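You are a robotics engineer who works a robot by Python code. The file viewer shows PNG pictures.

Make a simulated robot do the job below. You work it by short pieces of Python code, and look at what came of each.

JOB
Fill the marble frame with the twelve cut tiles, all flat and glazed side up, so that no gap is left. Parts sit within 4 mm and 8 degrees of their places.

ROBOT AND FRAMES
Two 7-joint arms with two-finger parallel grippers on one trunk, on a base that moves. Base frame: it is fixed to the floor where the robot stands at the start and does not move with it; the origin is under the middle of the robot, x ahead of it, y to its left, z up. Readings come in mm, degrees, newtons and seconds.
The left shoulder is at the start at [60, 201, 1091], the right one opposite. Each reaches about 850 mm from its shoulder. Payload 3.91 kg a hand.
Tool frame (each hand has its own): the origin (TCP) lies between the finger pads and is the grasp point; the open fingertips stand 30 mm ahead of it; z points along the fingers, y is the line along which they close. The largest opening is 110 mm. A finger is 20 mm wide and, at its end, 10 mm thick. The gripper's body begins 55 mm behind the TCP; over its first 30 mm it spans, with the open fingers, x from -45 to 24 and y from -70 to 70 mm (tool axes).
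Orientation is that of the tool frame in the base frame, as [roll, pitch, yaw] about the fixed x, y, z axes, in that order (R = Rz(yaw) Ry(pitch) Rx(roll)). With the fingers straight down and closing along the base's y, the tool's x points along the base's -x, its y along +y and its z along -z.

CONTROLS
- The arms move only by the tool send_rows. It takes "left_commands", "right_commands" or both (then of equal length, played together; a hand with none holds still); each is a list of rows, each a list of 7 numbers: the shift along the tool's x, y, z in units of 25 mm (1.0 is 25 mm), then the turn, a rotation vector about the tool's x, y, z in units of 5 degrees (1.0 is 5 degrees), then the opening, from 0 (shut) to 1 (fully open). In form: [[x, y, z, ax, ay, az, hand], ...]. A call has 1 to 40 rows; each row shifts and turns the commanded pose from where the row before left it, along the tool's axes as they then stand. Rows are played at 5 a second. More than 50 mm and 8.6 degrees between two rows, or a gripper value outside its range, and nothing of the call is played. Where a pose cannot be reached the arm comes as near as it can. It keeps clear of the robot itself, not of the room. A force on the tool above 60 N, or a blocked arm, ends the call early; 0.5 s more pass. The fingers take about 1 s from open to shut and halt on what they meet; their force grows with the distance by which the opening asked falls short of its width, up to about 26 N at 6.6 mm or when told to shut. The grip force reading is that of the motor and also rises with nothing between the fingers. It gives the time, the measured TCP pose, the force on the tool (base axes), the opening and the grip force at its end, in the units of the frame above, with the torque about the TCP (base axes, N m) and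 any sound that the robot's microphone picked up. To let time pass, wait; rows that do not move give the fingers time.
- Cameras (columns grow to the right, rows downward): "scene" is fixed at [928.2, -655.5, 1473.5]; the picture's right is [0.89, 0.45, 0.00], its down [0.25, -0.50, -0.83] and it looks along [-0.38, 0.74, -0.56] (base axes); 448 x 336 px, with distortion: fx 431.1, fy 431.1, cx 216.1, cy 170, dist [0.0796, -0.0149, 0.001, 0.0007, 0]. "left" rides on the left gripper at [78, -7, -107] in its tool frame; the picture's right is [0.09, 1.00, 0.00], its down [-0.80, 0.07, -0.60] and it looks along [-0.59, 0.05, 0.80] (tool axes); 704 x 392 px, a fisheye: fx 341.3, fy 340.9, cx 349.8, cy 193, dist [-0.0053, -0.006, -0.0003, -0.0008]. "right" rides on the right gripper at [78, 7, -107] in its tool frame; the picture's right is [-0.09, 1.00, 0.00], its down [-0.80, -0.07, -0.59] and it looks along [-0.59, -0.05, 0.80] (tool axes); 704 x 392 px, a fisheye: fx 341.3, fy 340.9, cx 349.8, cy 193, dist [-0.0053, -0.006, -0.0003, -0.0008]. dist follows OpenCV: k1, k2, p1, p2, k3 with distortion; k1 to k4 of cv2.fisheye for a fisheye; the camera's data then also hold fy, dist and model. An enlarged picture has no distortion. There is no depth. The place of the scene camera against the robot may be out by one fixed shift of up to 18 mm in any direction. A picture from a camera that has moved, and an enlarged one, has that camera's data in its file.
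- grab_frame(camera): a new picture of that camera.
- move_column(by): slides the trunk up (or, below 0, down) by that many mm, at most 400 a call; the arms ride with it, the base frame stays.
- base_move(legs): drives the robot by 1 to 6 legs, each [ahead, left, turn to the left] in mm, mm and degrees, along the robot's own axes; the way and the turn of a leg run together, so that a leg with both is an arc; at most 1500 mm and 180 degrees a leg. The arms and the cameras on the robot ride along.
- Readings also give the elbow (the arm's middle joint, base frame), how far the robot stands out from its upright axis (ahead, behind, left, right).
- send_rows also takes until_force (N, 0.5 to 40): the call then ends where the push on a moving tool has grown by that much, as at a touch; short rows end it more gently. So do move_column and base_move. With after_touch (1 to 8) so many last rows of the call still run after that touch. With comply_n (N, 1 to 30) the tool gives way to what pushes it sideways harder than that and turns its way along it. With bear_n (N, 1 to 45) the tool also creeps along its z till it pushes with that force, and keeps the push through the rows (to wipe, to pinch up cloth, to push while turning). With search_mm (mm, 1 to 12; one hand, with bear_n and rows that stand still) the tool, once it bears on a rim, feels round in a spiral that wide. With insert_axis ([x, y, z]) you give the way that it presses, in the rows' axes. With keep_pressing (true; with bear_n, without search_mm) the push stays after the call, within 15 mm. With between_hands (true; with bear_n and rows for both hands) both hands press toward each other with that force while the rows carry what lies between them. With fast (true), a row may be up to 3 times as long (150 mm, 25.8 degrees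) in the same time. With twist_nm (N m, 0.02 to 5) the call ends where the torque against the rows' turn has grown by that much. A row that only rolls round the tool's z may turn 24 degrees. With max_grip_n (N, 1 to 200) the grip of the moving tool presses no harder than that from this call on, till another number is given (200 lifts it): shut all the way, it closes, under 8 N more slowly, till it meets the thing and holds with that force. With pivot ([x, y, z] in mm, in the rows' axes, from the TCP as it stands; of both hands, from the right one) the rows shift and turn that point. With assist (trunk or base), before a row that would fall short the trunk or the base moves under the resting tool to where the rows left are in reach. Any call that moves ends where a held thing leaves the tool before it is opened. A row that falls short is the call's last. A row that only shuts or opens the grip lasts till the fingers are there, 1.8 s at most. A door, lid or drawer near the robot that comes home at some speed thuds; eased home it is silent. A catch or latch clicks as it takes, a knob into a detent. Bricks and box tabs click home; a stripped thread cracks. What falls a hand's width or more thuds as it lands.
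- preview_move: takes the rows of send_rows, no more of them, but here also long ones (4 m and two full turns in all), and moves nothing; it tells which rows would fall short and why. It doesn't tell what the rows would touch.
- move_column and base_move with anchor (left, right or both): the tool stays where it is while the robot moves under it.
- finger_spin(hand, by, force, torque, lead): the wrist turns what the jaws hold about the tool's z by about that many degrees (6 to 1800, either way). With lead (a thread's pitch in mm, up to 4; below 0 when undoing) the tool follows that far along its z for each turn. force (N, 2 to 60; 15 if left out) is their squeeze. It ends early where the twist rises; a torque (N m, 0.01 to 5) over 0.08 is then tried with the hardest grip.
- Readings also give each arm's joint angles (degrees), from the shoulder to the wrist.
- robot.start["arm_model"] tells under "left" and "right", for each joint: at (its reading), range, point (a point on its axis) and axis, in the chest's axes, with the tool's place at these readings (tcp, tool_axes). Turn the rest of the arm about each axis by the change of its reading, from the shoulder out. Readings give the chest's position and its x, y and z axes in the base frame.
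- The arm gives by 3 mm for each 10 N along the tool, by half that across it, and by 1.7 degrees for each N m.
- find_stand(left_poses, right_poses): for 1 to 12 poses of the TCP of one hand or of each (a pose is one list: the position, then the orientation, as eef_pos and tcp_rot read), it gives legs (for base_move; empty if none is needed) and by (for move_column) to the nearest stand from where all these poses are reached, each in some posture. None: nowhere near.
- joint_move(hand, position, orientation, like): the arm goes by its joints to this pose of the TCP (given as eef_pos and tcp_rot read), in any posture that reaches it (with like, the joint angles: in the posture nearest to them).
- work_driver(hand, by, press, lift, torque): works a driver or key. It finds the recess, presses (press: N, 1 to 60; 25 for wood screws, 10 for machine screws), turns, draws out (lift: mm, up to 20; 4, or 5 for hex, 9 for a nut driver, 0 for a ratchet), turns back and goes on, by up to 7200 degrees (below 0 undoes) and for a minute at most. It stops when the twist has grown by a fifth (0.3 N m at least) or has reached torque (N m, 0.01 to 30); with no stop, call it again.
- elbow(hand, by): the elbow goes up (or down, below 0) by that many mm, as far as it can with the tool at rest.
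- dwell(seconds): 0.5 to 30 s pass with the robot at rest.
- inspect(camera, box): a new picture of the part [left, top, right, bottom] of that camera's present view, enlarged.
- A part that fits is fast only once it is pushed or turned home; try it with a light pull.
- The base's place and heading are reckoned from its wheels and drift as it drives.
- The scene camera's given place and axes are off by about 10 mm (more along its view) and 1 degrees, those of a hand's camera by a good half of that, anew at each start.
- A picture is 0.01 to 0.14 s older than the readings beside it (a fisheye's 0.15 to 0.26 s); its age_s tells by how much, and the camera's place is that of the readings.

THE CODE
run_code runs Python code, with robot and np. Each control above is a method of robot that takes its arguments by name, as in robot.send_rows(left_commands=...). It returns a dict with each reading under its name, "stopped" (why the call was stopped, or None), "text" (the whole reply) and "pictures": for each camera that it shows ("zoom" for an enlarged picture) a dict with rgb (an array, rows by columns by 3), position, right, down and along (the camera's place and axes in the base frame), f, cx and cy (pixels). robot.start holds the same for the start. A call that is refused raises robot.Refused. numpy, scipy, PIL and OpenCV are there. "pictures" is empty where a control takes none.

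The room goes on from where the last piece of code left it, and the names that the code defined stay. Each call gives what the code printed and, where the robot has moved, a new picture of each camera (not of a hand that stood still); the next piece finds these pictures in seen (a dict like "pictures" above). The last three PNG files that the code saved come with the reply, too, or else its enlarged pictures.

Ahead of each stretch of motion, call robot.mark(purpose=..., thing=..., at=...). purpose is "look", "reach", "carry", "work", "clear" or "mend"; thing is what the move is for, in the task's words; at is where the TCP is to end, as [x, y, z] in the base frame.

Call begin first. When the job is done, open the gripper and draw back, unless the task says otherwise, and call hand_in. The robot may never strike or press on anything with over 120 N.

Request:
begin()

```text
The code runs in /workdir/runs/start0.
clock: 0.0
left_eef_pos: [448.9, 224.9, 1130.4]
left_tcp_rot: [-180.0, -0.1, -179.9]
left_contact_force: [0.3, 0.8, -0.2]
left_torque: [0.02, 0.01, 0.0]
left_width: 110.1
left_gripper_force: 0.1
left_joint angles: [-9.7, 15.9, -1.0, 90.2, -20.0, 77.8, 13.7]
left_elbow: [151.2, 299.2, 1402.6]
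right_eef_pos: [358.9, -116.9, 1146.1]
right_tcp_rot: [180.0, -0.1, -179.9]
right_contact_force: [0.2, -0.5, -0.2]
right_torque: [0.01, -0.01, -0.02]
right_width: 110.0
right_gripper_force: 0.1
right_joint angles: [-20.7, 9.1, 10.2, 103.1, -19.1, 79.1, 36.3]
right_elbow: [111.8, -300.1, 1412.1]
trunk travel left (down, up): [-535.0, 55.0]
robot x, y, heading: [1.3, -0.6, -0.1]
stands out: [495.0, 287.0, 366.0, 371.0]
chest position: [2.2, 1.0, 1090.9]
chest axes: [[1.0, 0.0, -0.0015], [0.0, 1.0, -0.0002], [0.0015, 0.0002, 1.0]]
at 0 s; pictures: scene, right, left
```

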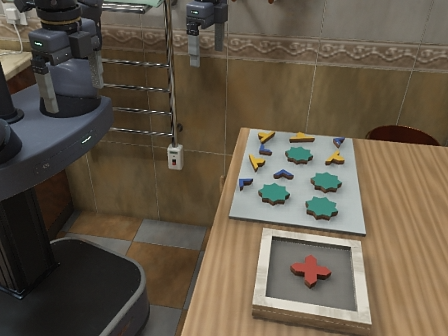

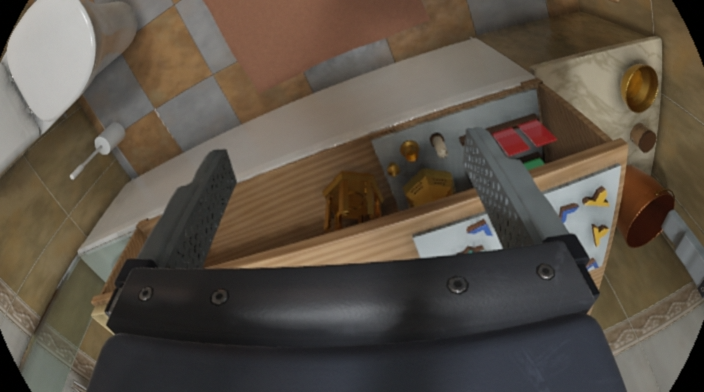

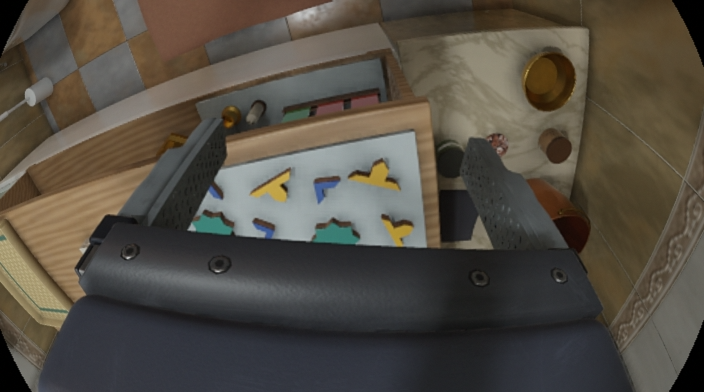

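```python
import numpy as np, cv2
from PIL import Image
print(robot.start.keys())
for k,v in robot.start['pictures'].items():
    print(k,{a:b for a,b in v.items() if a!='rgb'})
print(robot.start['arm_model'])
z1=robot.inspect(camera='scene',box=[220,115,380,235])
z2=robot.inspect(camera='scene',box=[235,220,385,335])
for z in (z1,z2):
    print(z['text'])
    for k,v in z['pictures'].items():
        print(k,v['rgb'].shape,{a:b for a,b in v.items() if a!='rgb'})
```

```text
dict_keys(['stopped', 'text', 'clock', 'left_eef_pos', 'left_tcp_rot', 'left_contact_force', 'left_torque', 'left_width', 'left_gripper_force', 'left_joint angles', 'left_elbow', 'right_eef_pos', 'right_tcp_rot', 'right_contact_force', 'right_torque', 'right_width', 'right_gripper_force', 'right_joint angles', 'right_elbow', 'trunk travel left (down, up)', 'robot x, y, heading', 'stands out', 'chest position', 'chest axes', 'pictures', 'arm_model'])
scene {'position': array([ 928.2, -655.5, 1473.5]), 'right': array([0.8913, 0.4534, 0.    ]), 'down': array([ 0.2547, -0.5007, -0.8273]), 'along': array([-0.3751,  0.7373, -0.5618]), 'f': 431.1, 'cx': 216.1, 'cy': 170.0, 'fy': 431.1, 'dist': array([ 0.0796, -0.0149,  0.001 ,  0.0007,  0.    ]), 'model': 'radial', 'age_s': 0.046}
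right {'position': array([ 281.6, -109.6, 1252.7]), 'right': array([0.0894, 0.996 , 0.0019]), 'down': array([ 0.8015, -0.073 ,  0.5935]), 'along': array([ 0.5913, -0.0516, -0.8048]), 'f': 341.3, 'cx': 349.8, 'cy': 193.0, 'fy': 340.9, 'dist': array([-0.0053, -0.006 , -0.0003, -0.0008]), 'model': 'fisheye', 'age_s': 0.231}
left {'position': array([ 372.9,  219.3, 1236.3]), 'right': array([-8.95e-02,  9.96e-01,  1.00e-04]), 'down': array([0.8015, 0.0719, 0.5936]), 'along': array([ 0.5912,  0.0533, -0.8047]), 'f': 341.3, 'cx': 349.8, 'cy': 193.0, 'fy': 340.9, 'dist': array([-0.0053, -0.006 , -0.0003, -0.0008]), 'model': 'fisheye', 'age_s': 0.226}
{'left': {'at': [-9.68, 15.9, -0.97, 90.2, -20.02, 77.8, 13.68], 'range': [[-129.0, 129.0], [-84.0, 118.0], [-147.0, 147.0], [2.0, 152.0], [-164.0, 164.0], [-115.0, 115.0], [-172.0, 172.0]], 'point': [[58.6, 146.1, -150.8], [58.4, 201.2, 0.3], [85.7, 230.2, 93.6], [149.2, 298.0, 311.2], [244.1, 274.9, 290.3], [445.7, 225.9, 245.9], [445.8, 225.9, 175.9]], 'axis': [[-0.0014, 0.3427, 0.9394], [0.1687, 0.926, -0.3376], [-0.2688, -0.2863, -0.9197], [0.1526, 0.9301, -0.3342], [-0.9501, 0.2312, 0.2094], [0.2366, 0.9716, 0.0006], [-0.002, -0.0002, 1.0]], 'slides': [False, False, False, False, False, False, False], 'tcp': [446.1, 225.9, 40.8], 'tool_axes': [[-1.0, 0.0, -0.002], [0.0, 1.0, 0.0002], [0.002, 0.0002, -1.0]]}, 'right': {'at': [-20.65, 9.13, 10.18, 103.13, -19.09, 79.12, 36.34], 'range': [[-129.0, 129.0], [-84.0, 118.0], [-147.0, 147.0], [2.0, 152.0], [-164.0, 164.0], [-115.0, 115.0], [-172.0, 172.0]], 'point': [[58.6, -146.4, -150.9], [58.4, -201.6, 0.3], [73.3, -230.6, 96.3], [108.1, -298.3, 320.3], [187.1, -240.2, 301.6], [355.0, -116.8, 262.0], [355.2, -116.7, 192.0]], 'axis': [[0.0014, 0.3431, -0.9393], [-0.3532, 0.8789, 0.3205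], [0.147, -0.2862, 0.9468], [-0.5109, 0.7977, 0.3204], [0.7914, 0.582, -0.187], [-0.5925, 0.8055, -0.0008], [0.0019, 0.0004, -1.0]], 'slides': [False, False, False, False, False, False, False], 'tcp': [355.4, -116.7, 57.0], 'tool_axes': [[-1.0, 0.0001, -0.0019], [0.0001, 1.0, 0.0004], [0.0019, 0.0004, -1.0]]}}
2.78 times; it has an f, cx and cy of its own
zoom (333, 448, 3) {'position': array([ 928.2, -655.5, 1473.5]), 'right': array([0.8913, 0.4534, 0.    ]), 'down': array([ 0.2547, -0.5007, -0.8273]), 'along': array([-0.3751,  0.7373, -0.5618]), 'f': 1198.2, 'cx': -6.7, 'cy': 152.5, 'age_s': 0.046}
2.93 times; it has an f, cx and cy of its own
zoom (333, 448, 3) {'position': array([ 928.2, -655.5, 1473.5]), 'right': array([0.8913, 0.4534, 0.    ]), 'down': array([ 0.2547, -0.5007, -0.8273]), 'along': array([-0.3751,  0.7373, -0.5618]), 'f': 1261.9, 'cx': -47.3, 'cy': -144.3, 'age_s': 0.046}
at 0 s; pictures: 002_zoom.png, 003_zoom.png
```

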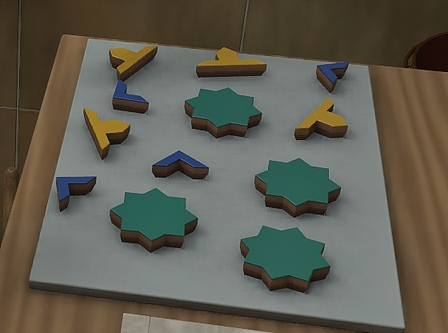

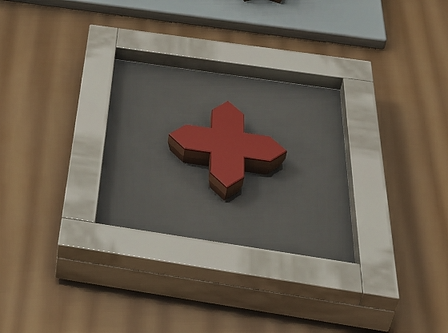

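```python
def zoom(cam,box):
    return robot.inspect(camera=cam,box=list(box))['pictures']['zoom']
def save(img,name,s=1):
    im=Image.fromarray(img)
    if s!=1: im=im.resize((int(im.width*s),int(im.height*s)),Image.BICUBIC)
    im.save(name)
def proj(p,P):
    P=np.atleast_2d(np.array(P,float))-p['position']
    x=P@p['right'];y=P@p['down'];z=P@p['along']
    m=p.get('model')
    fy=p.get('fy',p['f'])
    if m=='fisheye':
        r=np.hypot(x,y);th=np.arctan2(r,z);k=p['dist']
        td=th*(1+k[0]*th**2+k[1]*th**4+k[2]*th**6+k[3]*th**8)
        a=x/np.maximum(r,1e-9)*td;b=y/np.maximum(r,1e-9)*td
    else:
        a=x/z;b=y/z
        if m=='radial':
            k1,k2,p1,p2,k3=p['dist'];r2=a*a+b*b;s=1+k1*r2+k2*r2**2+k3*r2**3
            a,b=a*s+2*p1*a*b+p2*(r2+2*a*a),b*s+p1*(r2+2*b*b)+2*p2*a*b
    return np.stack([p['cx']+p['f']*a,p['cy']+fy*b],-1)
def ray(p,uv):
    uv=np.atleast_2d(np.array(uv,float));fy=p.get('fy',p['f'])
    a=(uv[:,0]-p['cx'])/p['f'];b=(uv[:,1]-p['cy'])/fy
    m=p.get('model')
    if m=='fisheye':
        td=np.hypot(a,b);th=td.copy();k=p['dist']
        for i in range(10): th=td/(1+k[0]*th**2+k[1]*th**4+k[2]*th**6+k[3]*th**8)
        s=np.sin(th)/np.maximum(td,1e-9);d=np.stack([a*s,b*s,np.cos(th)],-1)
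    else:
        if m=='radial':
            K=np.array([[p['f'],0,p['cx']],[0,fy,p['cy']],[0,0,1]])
            q=cv2.undistortPoints(uv.reshape(-1,1,2),K,np.array(p['dist'])).reshape(-1,2);a,b=q.T
        d=np.stack([a,b,np.ones_like(a)],-1)
    D=d@np.array([p['right'],p['down'],p['along']])
    return D/np.linalg.norm(D,axis=1,keepdims=True)
def onz(p,uv,z):
    D=ray(p,uv);t=(z-p['position'][2])/D[:,2]
    return p['position']+D*t[:,None]
SZ=[]
for y0 in (120,160,200,240,280):
    for x0 in (225,270,305):
        SZ.append(zoom('scene',[x0,y0,x0+74,y0+55]))
def ortho(pics,z,x0,x1,y0,y1,s):
    # image: right=+x, up=+y
    xs=x0+np.arange(int((x1-x0)*s))/s;ys=y1-np.arange(int((y1-y0)*s))/s
    X,Y=np.meshgrid(xs,ys);P=np.stack([X.ravel(),Y.ravel(),np.full(X.size,z)],-1)
    acc=np.zeros(X.shape+(3,));W=np.zeros(X.shape)
    for p in pics:
        uv=proj(p,P).astype(np.float32);u=uv[:,0].reshape(X.shape);v=uv[:,1].reshape(X.shape)
        h,w=p['rgb'].shape[:2]
        wt=np.clip(np.minimum(np.minimum(u,w-1-u),np.minimum(v,h-1-v)),0,20)*(((P-p['position'])@p['along']).reshape(X.shape)>0)
        acc+=cv2.remap(p['rgb'],u,v,cv2.INTER_CUBIC)*wt[...,None];W+=wt
    return (acc/np.maximum(W,1e-6)[...,None]).clip(0,255).astype(np.uint8)
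save(np.vstack([np.hstack([p['rgb'][:330,:440] for p in SZ[i*3:i*3+3]]) for i in range(2)]),'a.png')
save(robot.start['pictures']['left']['rgb'],'l.png',2)
LZ0=zoom('left',[190,110,440,260])
print({a:b for a,b in LZ0.items() if a!='rgb'},LZ0['rgb'].shape)
save(LZ0['rgb'],'lz.png',2)
```

```text
{'position': array([ 372.9,  219.3, 1236.3]), 'right': array([-8.95e-02,  9.96e-01,  1.00e-04]), 'down': array([0.8015, 0.0719, 0.5936]), 'along': array([ 0.5912,  0.0533, -0.8047]), 'f': 885.7, 'cx': 458.9, 'cy': 375.6, 'age_s': 0.226} (704, 704, 3)
at 0 s; pictures: a.png, l.png, lz.png
```

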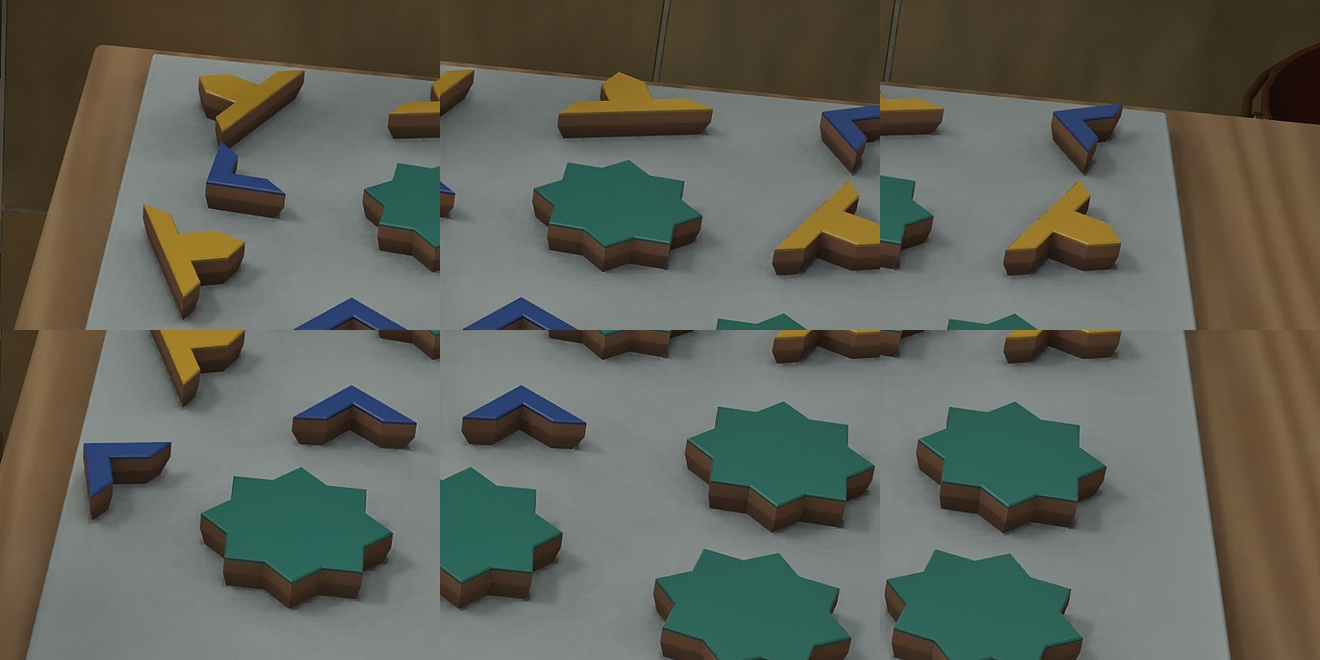

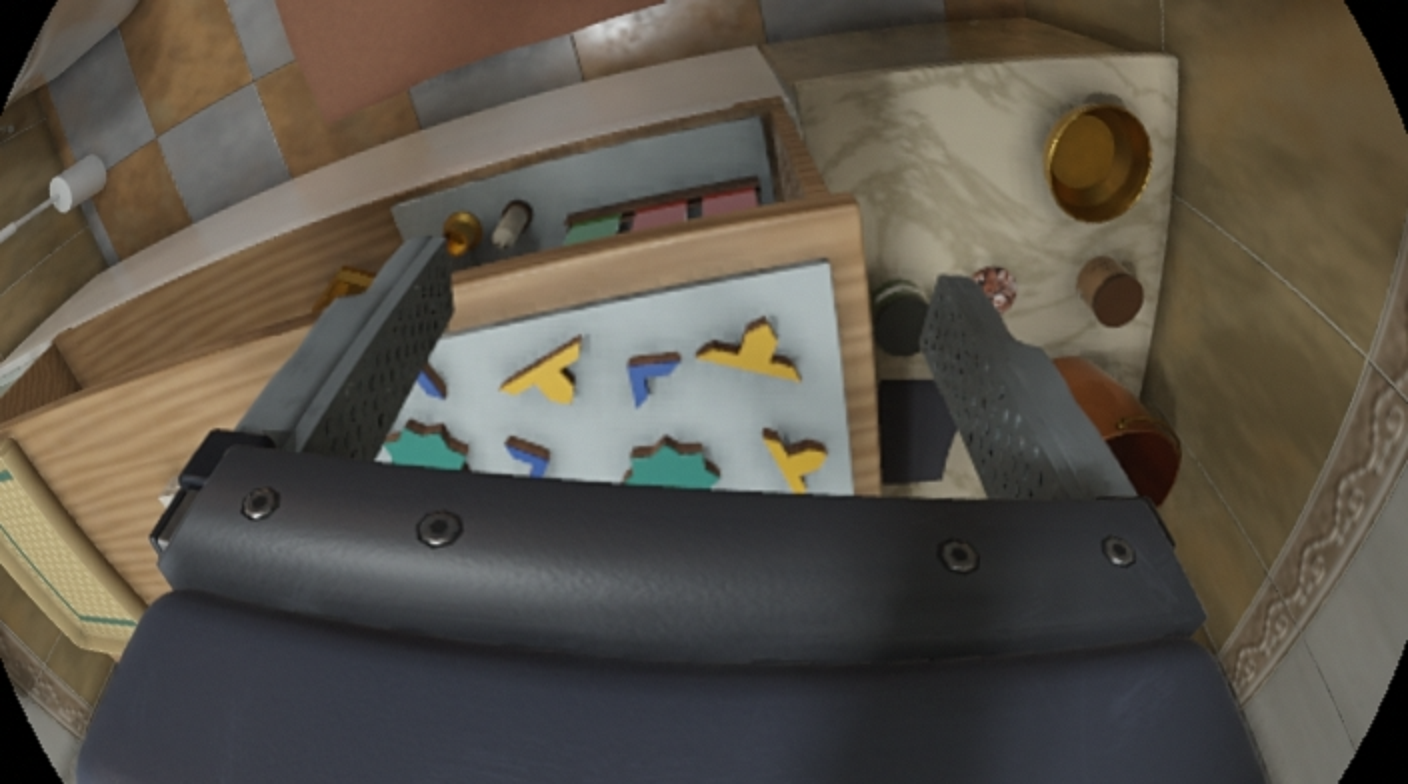

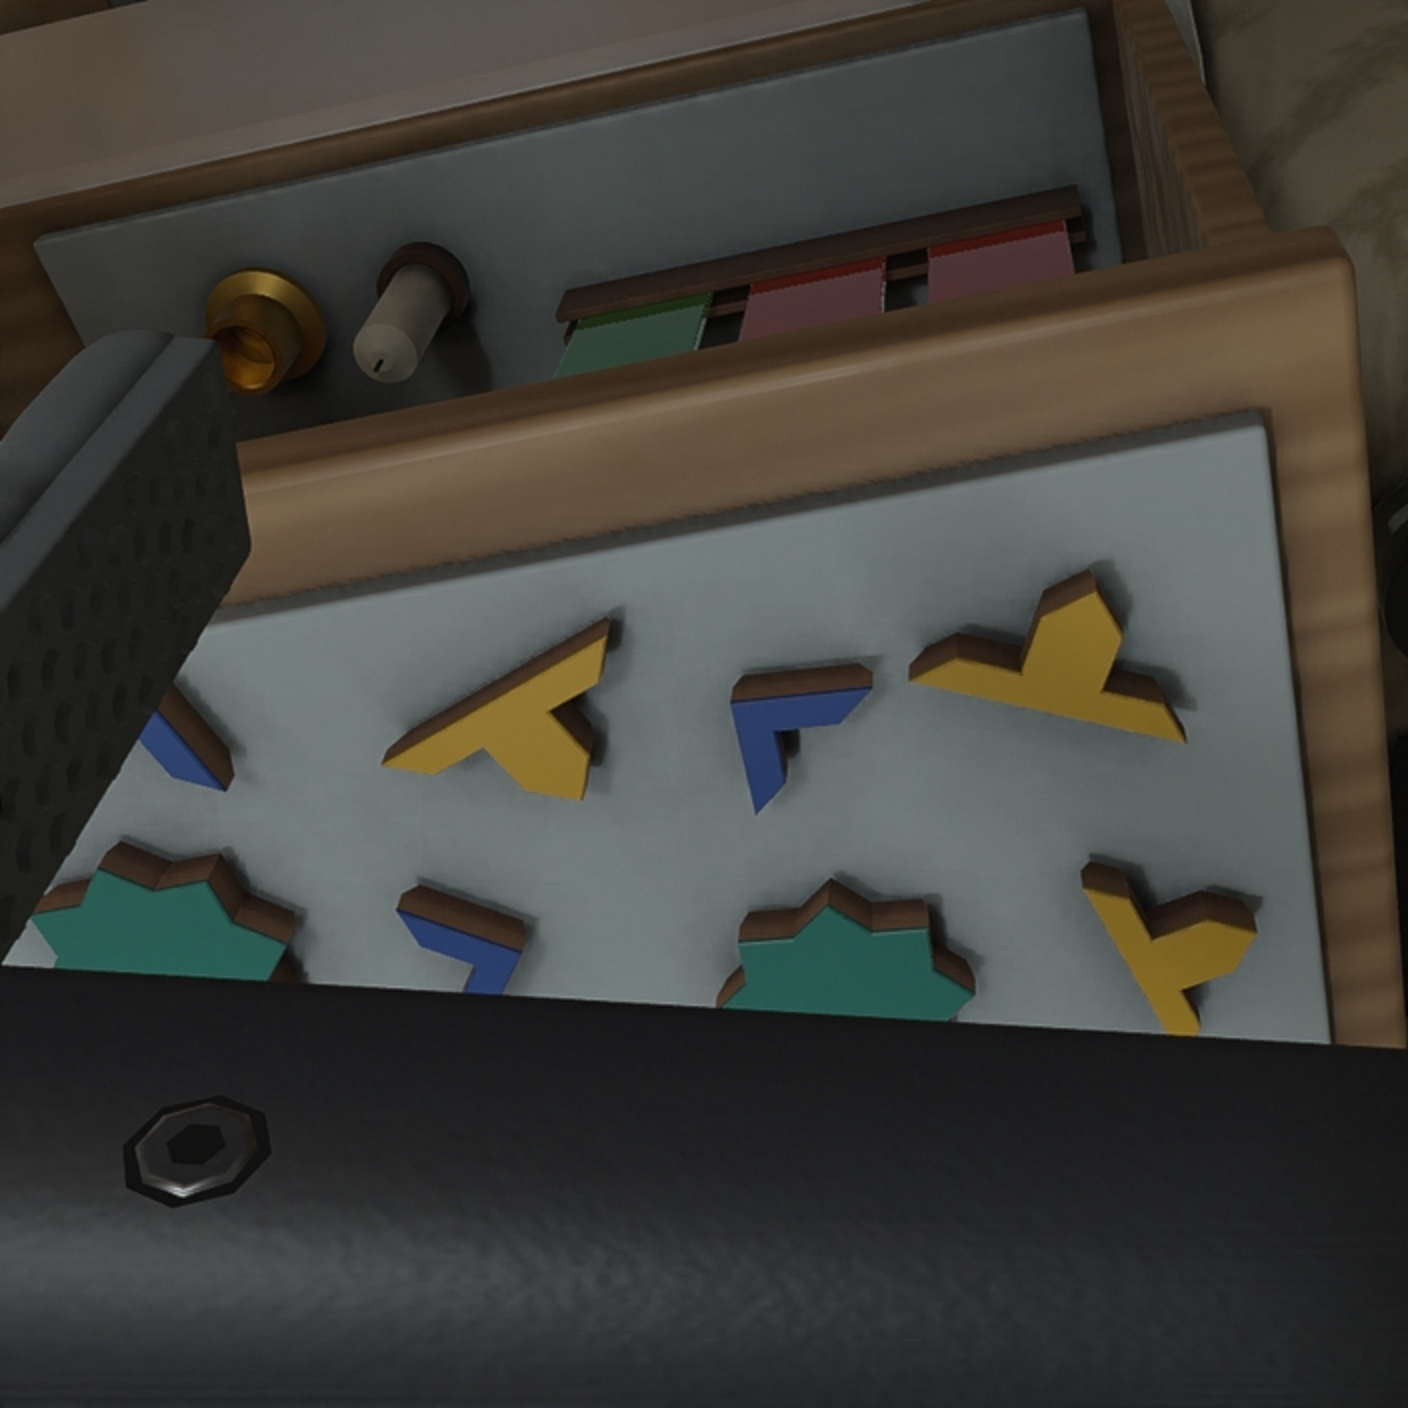

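```python
def tri(obs):
    A=np.zeros((3,3));b=np.zeros(3);L=[]
    for p,uv in obs:
        d=ray(p,uv)[0];M=np.eye(3)-np.outer(d,d);A+=M;b+=M@p['position'];L.append((M,p['position']))
    X=np.linalg.solve(A,b)
    return X,[np.linalg.norm(M@(X-o)) for M,o in L]
np.set_printoptions(precision=2,suppress=True,linewidth=160)
for a,b in [((304,70),(1186,742)),((218,123),(910,680)),((199,76),(1094,590)),((143,205),(608,635)),((183,292),(383,765)),((244,241),(582,799)),((207,181),(731,703)),((285,193),(757,813))]:
    print(tri([(SZ[0],a),(LZ0,np.array(b)/2)]))
```

```text
(array([609.31, 305.24, 912.28]), [np.float64(6.202761653464964), np.float64(6.2027616534651)])
(array([594.88, 240.44, 916.19]), [np.float64(5.819407218544215), np.float64(5.81940721854431)])
(array([570.49, 278.1 , 913.47]), [np.float64(6.291551958296353), np.float64(6.291551958296519)])
(array([590.35, 173.55, 912.65]), [np.float64(4.8676414924740286), np.float64(4.867641492474091)])
(array([629.6 , 121.76, 913.56]), [np.float64(4.632376024061812), np.float64(4.632376024061874)])
(array([636.72, 166.8 , 912.46]), [np.float64(4.921313935265822), np.float64(4.921313935265782)])
(array([606.5 , 200.99, 912.85]), [np.float64(5.423048992163976), np.float64(5.423048992163875)])
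(array([638.12, 207.78, 911.96]), [np.float64(5.330745179722421), np.float64(5.330745179722283)])
at 0 s; pictures: none, as the robot has not moved
```

```python
def grid(img,x0,x1,y0,y1,s,step=50):
    img=img.copy()
    for x in range(int(np.ceil(x0/step)*step),int(x1),step):
        u=int((x-x0)*s);cv2.line(img,(u,0),(u,12),(255,255,0),1);cv2.putText(img,str(x),(u+2,24),0,0.45,(255,255,0),1)
        for y in range(int(np.ceil(y0/step)*step),int(y1),step):
            cv2.drawMarker(img,(u,int((y1-y)*s)),(255,255,0),cv2.MARKER_CROSS,5,1)
    for y in range(int(np.ceil(y0/step)*step),int(y1),step):
        v=int((y1-y)*s);cv2.putText(img,str(y),(2,v+4),0,0.45,(255,255,0),1)
    return img
def bright(i,g=1.6): return np.clip(i.astype(float)*g,0,255).astype(np.uint8)
O=ortho(SZ,912,520,960,-260,420,2)
save(grid(bright(O),520,960,-260,420,2),'o.png')
save(bright(np.vstack([np.hstack([p['rgb'][:330,:440] for p in SZ[i*3:i*3+3]]) for i in (3,4)])),'a.png')
save(robot.start['pictures']['scene']['rgb'],'s.png',3)
```

```text
at 0 s; pictures: o.png, a.png, s.png
```

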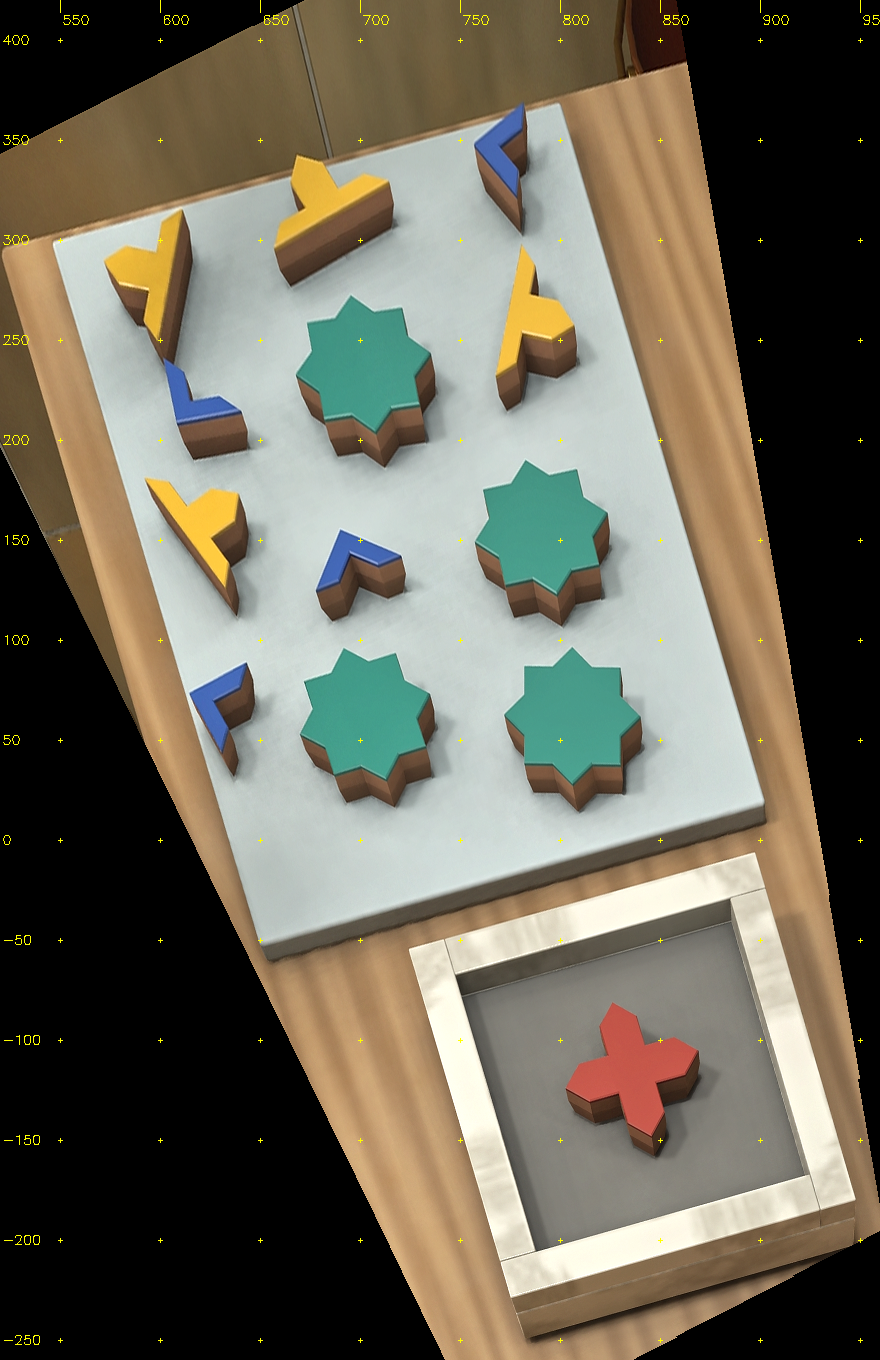

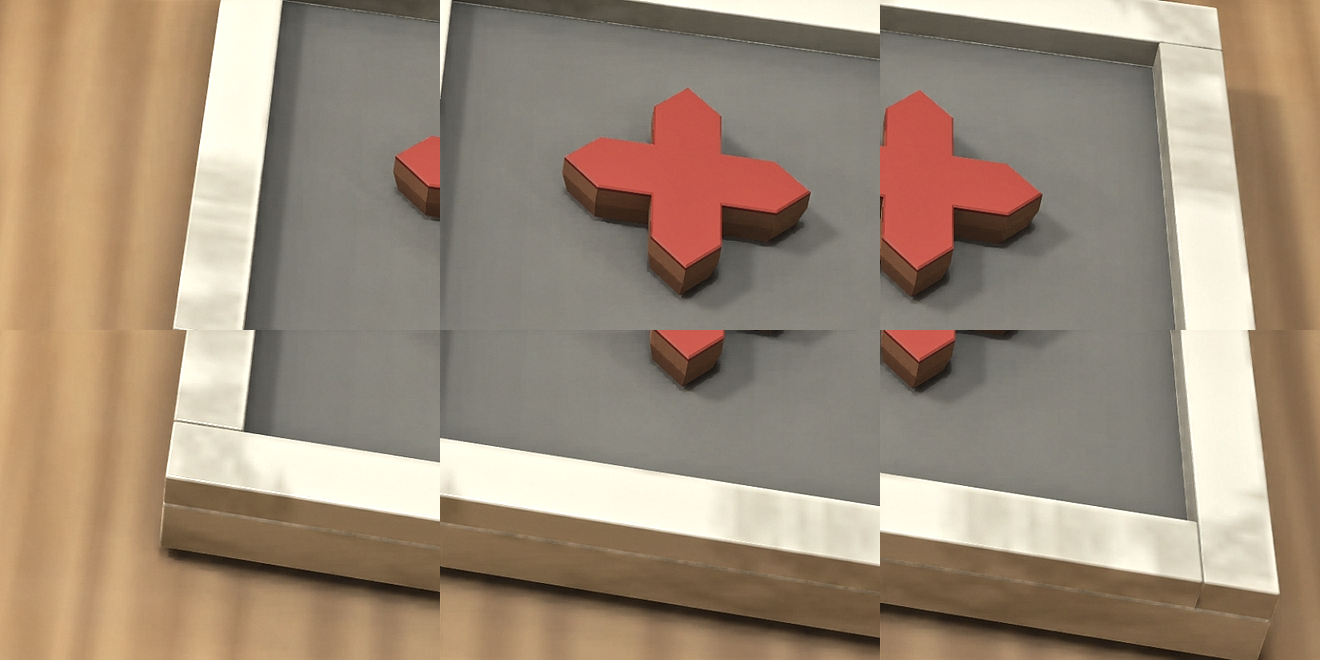

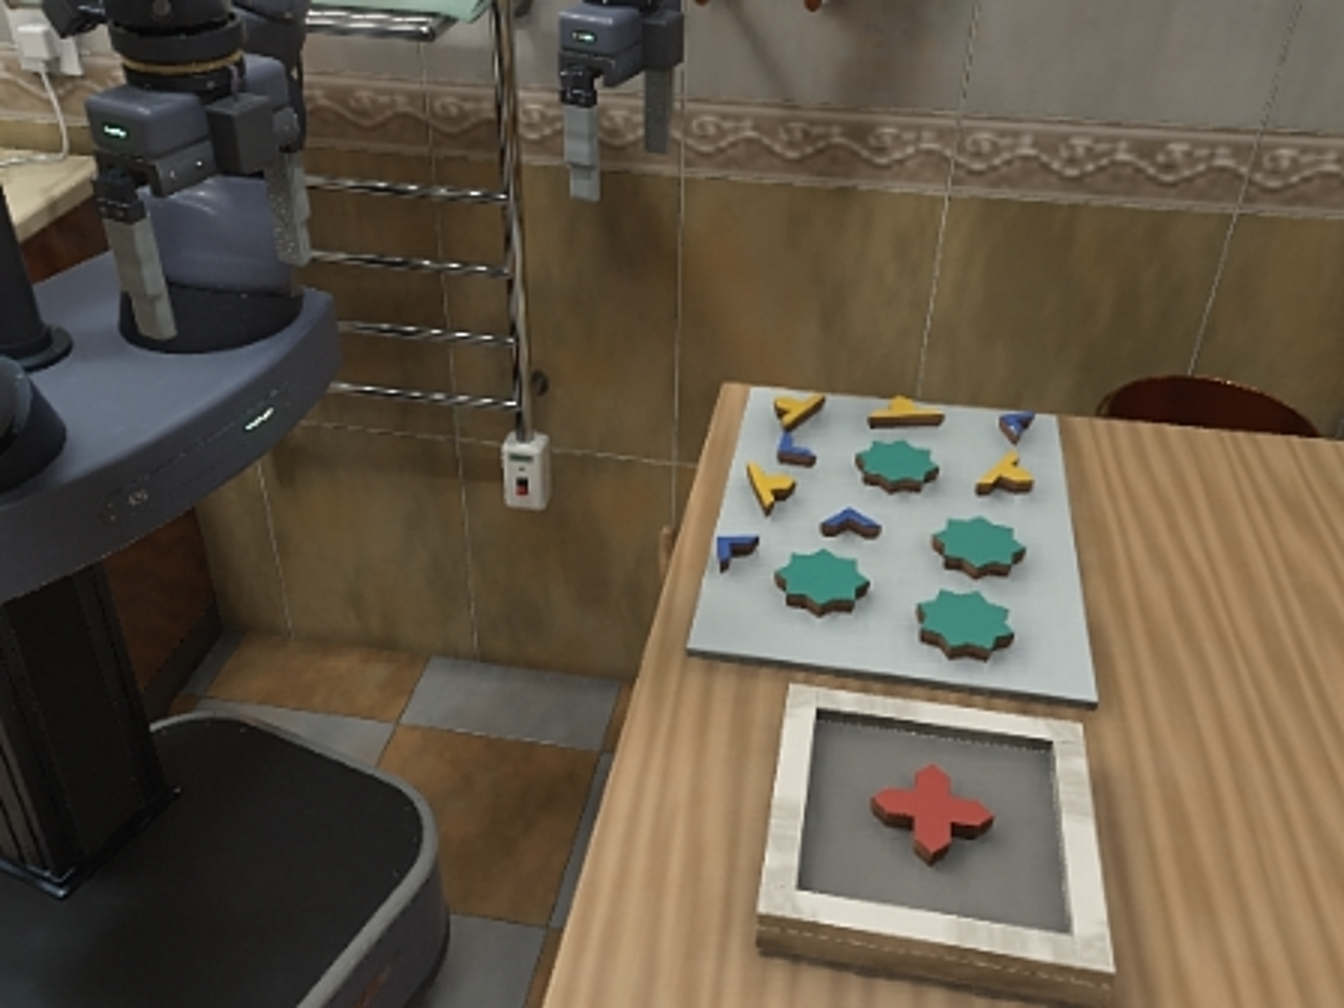

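```python
L0=robot.start['pictures']['left'];R0=robot.start['pictures']['right'];S0=robot.start['pictures']['scene']
La=zoom('left',[320,0,480,160]);Ra=zoom('right',[450,20,650,200])
save(bright(np.hstack([La['rgb'],Ra['rgb']])),'a.png')
save(R0['rgb'],'r.png',2)
Sb=zoom('scene',[0,80,250,336]);save(bright(Sb['rgb'],2.2),'s.png',2)
```

```text
at 0 s; pictures: a.png, r.png, s.png
```

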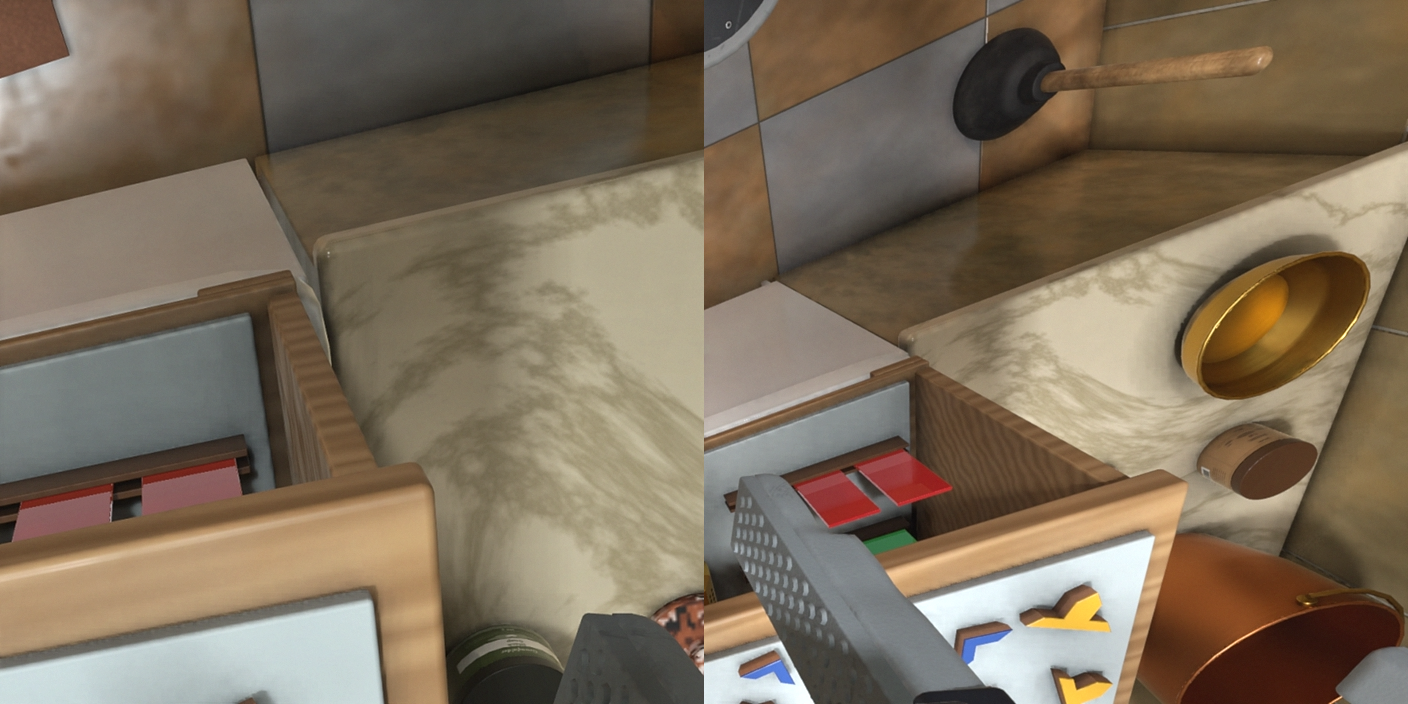

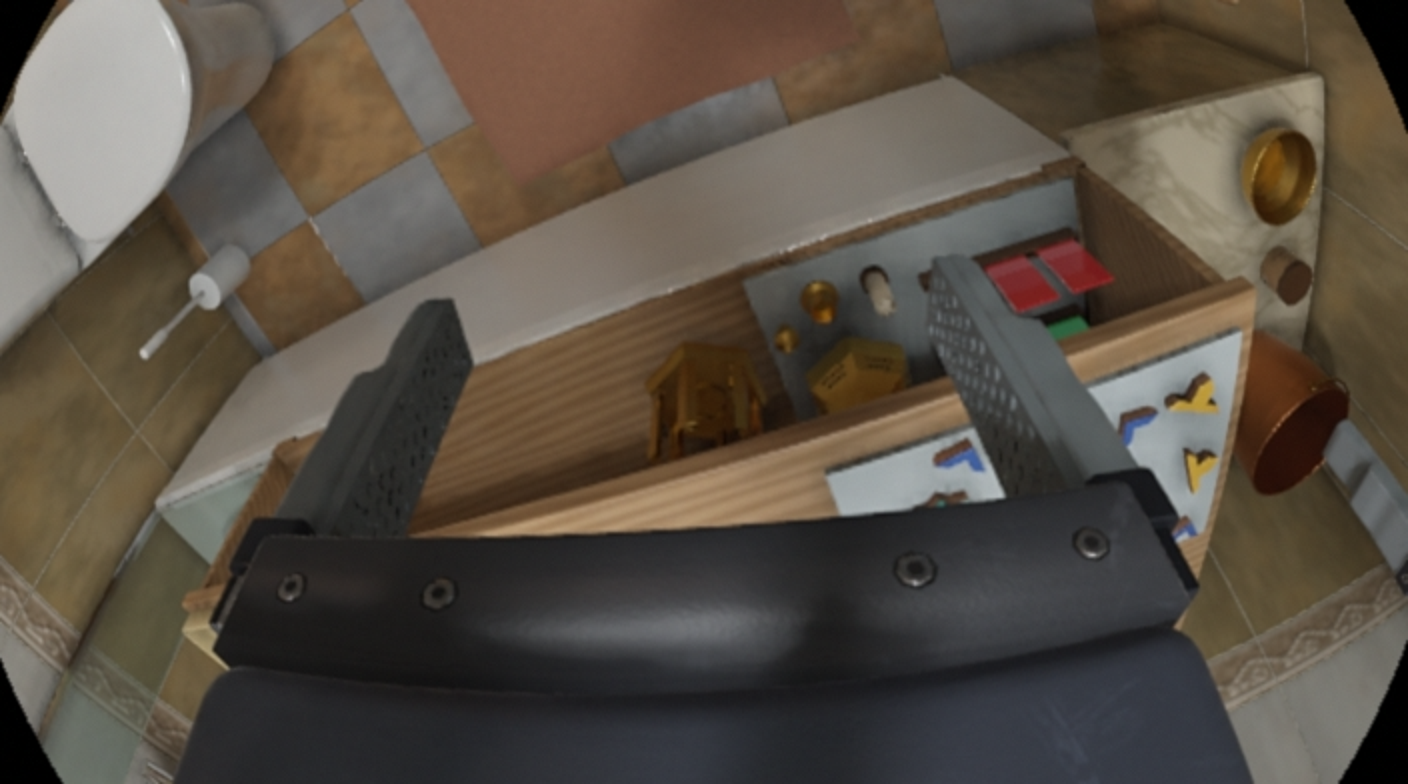

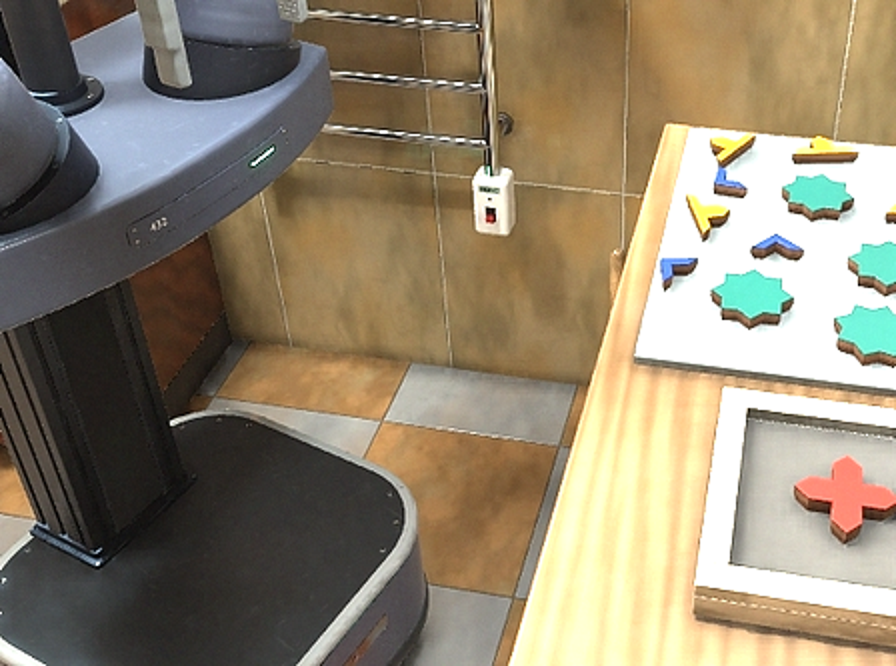

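```python
for a,b in [((246,159),(777-704,281)),((290,270),(922-704,358)),((432,485),(1187-704,484))]:
    print(tri([(La,a),(Ra,b)]))
print('floor line',onz(R0,np.array([(945,77),(620,186),(480,248),(262,362)])/2,0))
print('table edge',onz(R0,np.array([(1250,285),(955,392),(430,535)])/2,893))
for zz in (250,300,350):
  print('base',zz,onz(Sb,np.array([(230,412),(400,482),(415,520),(385,575),(315,660),(195,480),(102,567)])/2,zz))
for zz in (900,940):
  print('plate',zz,onz(Sb,np.array([(325,50),(300,100),(200,170),(0,265)])/2,zz))
from scipy.spatial.transform import Rotation as Rot, Slerp
from scipy.optimize import least_squares
AM=robot.start['arm_model']
def fk(h,q,allp=False):
    m=AM[h];R=np.eye(3);t=np.zeros(3);pts=[];axs=[]
    for i in range(7):
        a=np.array(m['axis'][i]);a=a/np.linalg.norm(a);p=np.array(m['point'][i])
        pts.append(R@p+t);axs.append(R@a)
        Ri=Rot.from_rotvec(a*np.radians(q[i]-m['at'][i])).as_matrix()
        t=R@(p-Ri@p)+t;R=R@Ri
    P=R@np.array(m['tcp'])+t;Rt=R@np.array(m['tool_axes']).T
    return (P,Rt,np.array(pts),np.array(axs)) if allp else (P,Rt)
print(fk('left',robot.start['left_joint angles']))
```

```text
(array([521.66, 331.97,  40.  ]), [np.float64(4.915890146286653), np.float64(4.9158901462866105)])
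(array([508.02, 313.  , 557.19]), [np.float64(0.7621055933663051), np.float64(0.7621055933662879)])
(array([503.87, 323.06, 872.91]), [np.float64(1.0349916017060703), np.float64(1.0349916017057477)])
floor line [[  526.08   332.59     0.  ]
 [  710.21  -299.9      0.  ]
 [  806.36  -611.29     0.  ]
 [ 1022.45 -1309.25     0.  ]]
table edge [[ 488.93  291.15  893.  ]
 [ 567.1    43.18  893.  ]
 [ 682.14 -375.22  893.  ]]
base 250 [[-182.26  248.47  250.  ]
 [ 141.    247.37  250.  ]
 [ 201.77  197.63  250.  ]
 [ 220.83  100.39  250.  ]
 [ 220.72  -45.54  250.  ]
 [-127.99  114.95  250.  ]
 [-126.1   -61.2   250.  ]]
base 300 [[-136.88  211.53  300.  ]
 [ 173.17  210.47  300.  ]
 [ 231.45  162.76  300.  ]
 [ 249.74   69.5   300.  ]
 [ 249.63  -70.47  300.  ]
 [ -84.82   83.46  300.  ]
 [ -83.02  -85.49  300.  ]]
base 350 [[ -91.5   174.59  350.  ]
 [ 205.34  173.58  350.  ]
 [ 261.14  127.9   350.  ]
 [ 278.64   38.61  350.  ]
 [ 278.55  -95.39  350.  ]
 [ -41.66   51.98  350.  ]
 [ -39.93 -109.78  350.  ]]
plate 900 [[  75.68  297.84  900.  ]
 [ 132.54  182.76  900.  ]
 [ 141.45   20.07  900.  ]
 [ 101.29 -180.39  900.  ]]
plate 940 [[ 135.14  231.35  940.  ]
 [ 188.03  124.29  940.  ]
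 [ 196.33  -27.05  940.  ]
 [ 158.97 -213.52  940.  ]]
(array([446.08, 225.89,  40.79]), array([[-1., -0.,  0.],
       [-0.,  1.,  0.],
       [-0.,  0., -1.]]))
at 0 s; pictures: none, as the robot has not moved
```

```python
def Rz(d): return Rot.from_euler('z',d,degrees=True).as_matrix()
def Rtool(psi): return Rz(psi)@np.diag([-1.,1,-1])
def ik(h,P,R,q0):
    rg=np.array(AM[h]['range'])
    def f(q):
        p,r=fk(h,q);return np.r_[p-P,200*Rot.from_matrix(r@R.T).as_rotvec(),0.01*(q-q0)[:6]]
    s=least_squares(f,q0,bounds=(rg[:,0],rg[:,1]));return s.x,np.linalg.norm(s.fun[:6])
q0=np.array(robot.start['right_joint angles'])
B=np.array([242,133.5,1091]);Rb=Rz(16.3)
for P,psi in [((590,280,940),-13),((770,345,940),41),((680,325,940),120),((625,70,940),28),((806,62,940),0),((922,-165,940),16),((922,-165,940),-74),((785,-200,940),16),((885,-35,940),106),((750,-70,940),16)]:
    q,e=ik('right',Rb.T@(np.array(P)-B),Rb.T@Rtool(psi),q0);print(P,psi,q,round(e,2))
print('left wall',onz(Sb,np.array([(250,345),(585,385)])/2,0)@Rb)
F0a=zoom('right',[170,120,270,220]);F0b=zoom('right',[430,100,530,200])
save(bright(np.hstack([F0a['rgb'],F0b['rgb']]),1.5),'a.png')
print(F0a['f'])
Sf=zoom('scene',[20,50,110,125]);save(bright(Sf['rgb'],1.6),'s.png',2)
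```

```text
(590, 280, 940) -13 [-29.66  46.65  11.12 103.31 -32.31  48.59  93.01] 0.0
(770, 345, 940) 41 [-24.35  66.71   5.83  57.   -25.    68.13  14.25] 0.0
(680, 325, 940) 120 [-27.42  56.42   8.13  81.01 -28.17  57.68 -52.73] 0.0
(625, 70, 940) 28 [ -9.04  24.22   0.68 125.58 -33.24  38.68  25.71] 0.0
(806, 62, 940) 0 [ -0.48  40.88  -1.74  88.32 -23.93  53.1   30.36] 0.0
(922, -165, 940) 16 [ 23.37  50.52  -4.27  52.66 -15.83  68.75 -20.81] 0.0
(922, -165, 940) -74 [ 23.38  50.53  -4.27  52.64 -15.83  68.76  69.17] 0.0
(785, -200, 940) 16 [ 23.53  29.86 -12.79  89.75 -13.34  50.41 -26.16] 0.0
(885, -35, 940) 106 [ 10.44  46.12  -3.78  69.88 -19.35  60.93 -93.63] 0.0
(750, -70, 940) 16 [  9.48  27.11  -8.93 104.19 -21.6   45.03  -2.09] 0.0
left wall [[-320.01  721.48    0.  ]
 [ 371.36  728.68    0.  ]]
1982.1
at 0 s; pictures: a.png, s.png
```

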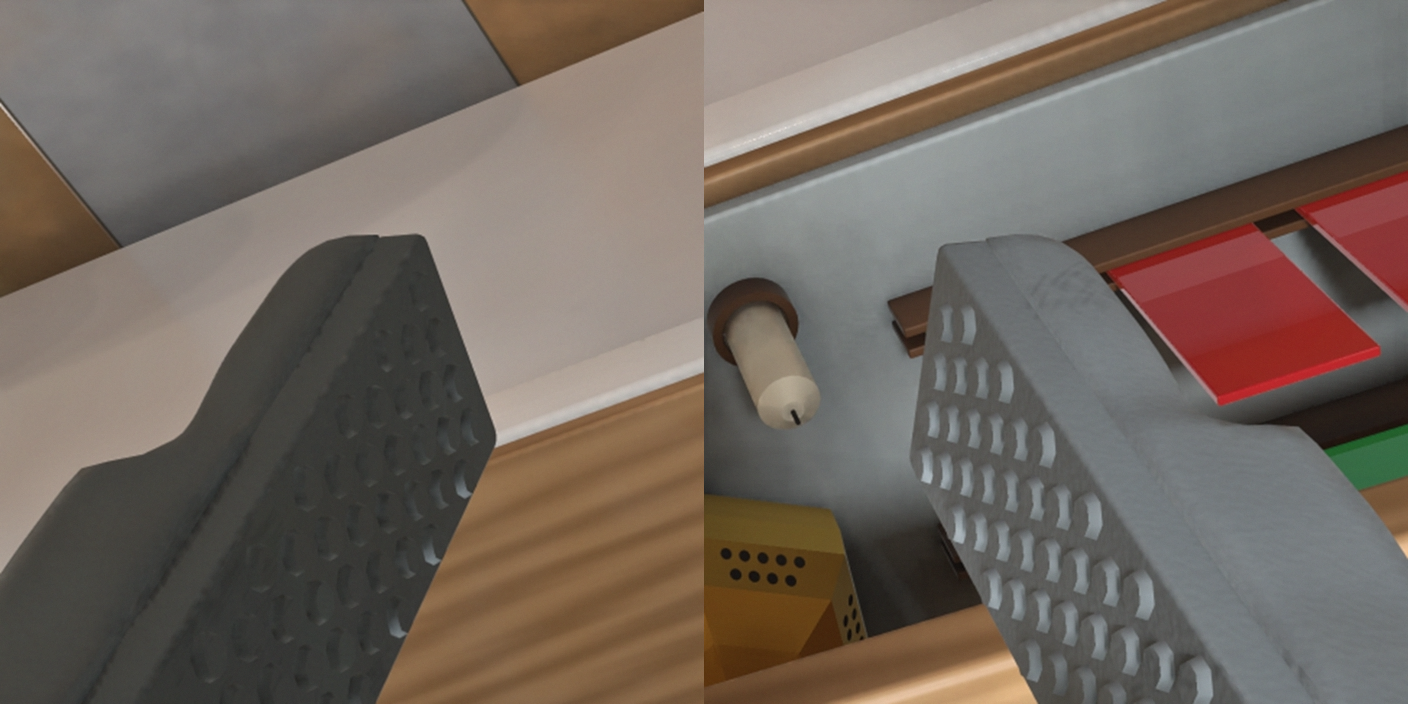

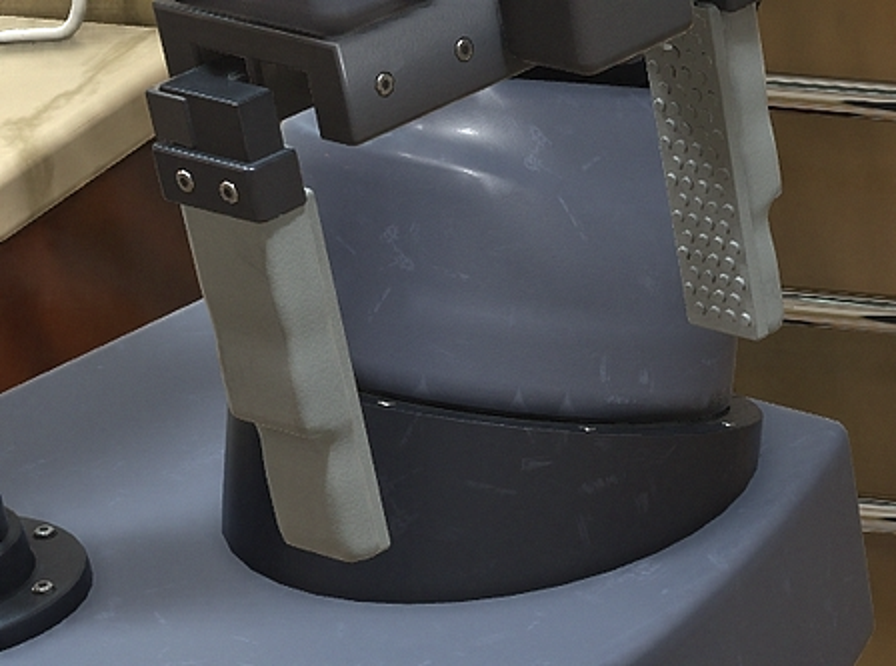

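```python
def pose(r,h='right'):
    return np.array(r[h+'_eef_pos'],float),Rot.from_euler('xyz',r[h+'_tcp_rot'],degrees=True).as_matrix()
P0,Rr0=pose(robot.start)
def totool(p,P,R):
    q=dict(p);q['position']=R.T@(p['position']-P)
    for k in('right','down','along'):q[k]=R.T@p[k]
    return q
ta=totool(F0a,P0,Rr0);tb=totool(F0b,P0,Rr0)
print({k:v for k,v in ta.items() if k!='rgb'})
print(onz(ta,[(423,233),(498,440)],30),onz(tb,[(940-704,244),(910-704,464)],30))
robot.mark(purpose='reach',thing='cut tiles',at=[619,122,1146])
r=robot.base_move(legs=[[258,98,16.3]])
print(r['text'])
```

```text
{'position': array([  77.47,    7.43, -106.46]), 'right': array([-0.09,  1.  , -0.  ]), 'down': array([-0.8 , -0.07, -0.59]), 'along': array([-0.59, -0.05,  0.8 ]), 'f': 1982.1, 'cx': 1176.7, 'cy': 503.7, 'age_s': 0.231}
[[  8.35 -57.45  30.  ]
 [-11.29 -57.39  30.  ]] [[  8.56  55.08  30.  ]
 [-11.14  55.03  30.  ]]
clock: 5.2
left_eef_pos: [517.9, 317.1, 1129.0]
left_tcp_rot: [-179.9, -0.1, -173.6]
left_contact_force: [-0.5, -0.5, 0.0]
left_torque: [0.01, -0.05, 0.0]
left_width: 110.1
left_gripper_force: 0.1
left_joint angles: [-9.7, 16.0, -1.0, 90.1, -20.0, 77.9, 13.7]
left_elbow: [212.5, 358.4, 1402.2]
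right_eef_pos: [464.9, -33.3, 1146.5]
right_tcp_rot: [180.0, -0.1, -173.6]
right_contact_force: [0.1, 0.0, -1.0]
right_torque: [-0.03, -0.01, -0.01]
right_width: 110.0
right_gripper_force: 0.0
right_joint angles: [-20.7, 9.1, 10.2, 103.1, -19.1, 79.2, 36.4]
right_elbow: [239.5, -240.6, 1411.1]
trunk travel left (down, up): [-535.0, 55.0]
robot x, y, heading: [93.1, 43.1, 6.6]
stands out: [495.0, 287.0, 365.0, 371.0]
chest position: [96.0, 43.7, 1090.3]
chest axes: [[0.9938, 0.1111, -0.0015], [-0.1111, 0.9938, -0.0002], [0.0014, 0.0003, 1.0]]
stops so far: 1
stopped in leg 1: the robot was blocked (the scanner: something stands in an arm's way); the commanded pose is now the measured one
at 5 s; pictures: scene, right, left
```

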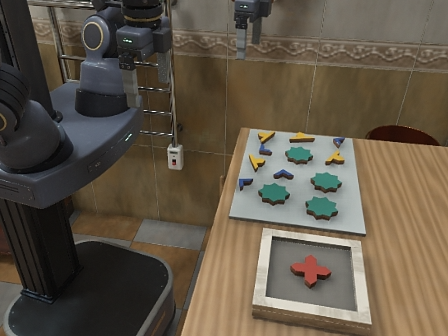

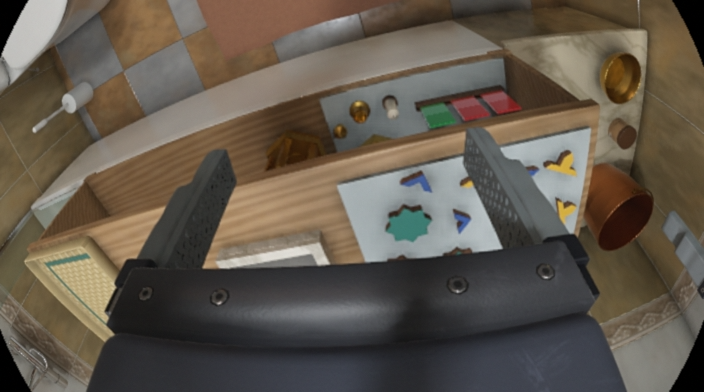

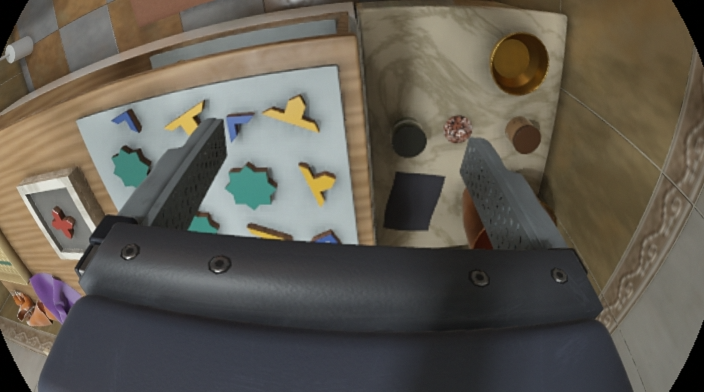

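```python
r1=r
A=zoom('scene',[130,0,330,100]);Bz=zoom('scene',[250,0,448,130]);C=zoom('scene',[0,0,200,130])
save(bright(np.hstack([C['rgb'],A['rgb'],Bz['rgb']]),1.6),'s.png',1)
save(bright(seen['left']['rgb'],1.3),'l.png',2);save(bright(seen['right']['rgb'],1.3),'r.png',2)
```

```text
at 5 s; pictures: s.png, l.png, r.png
```

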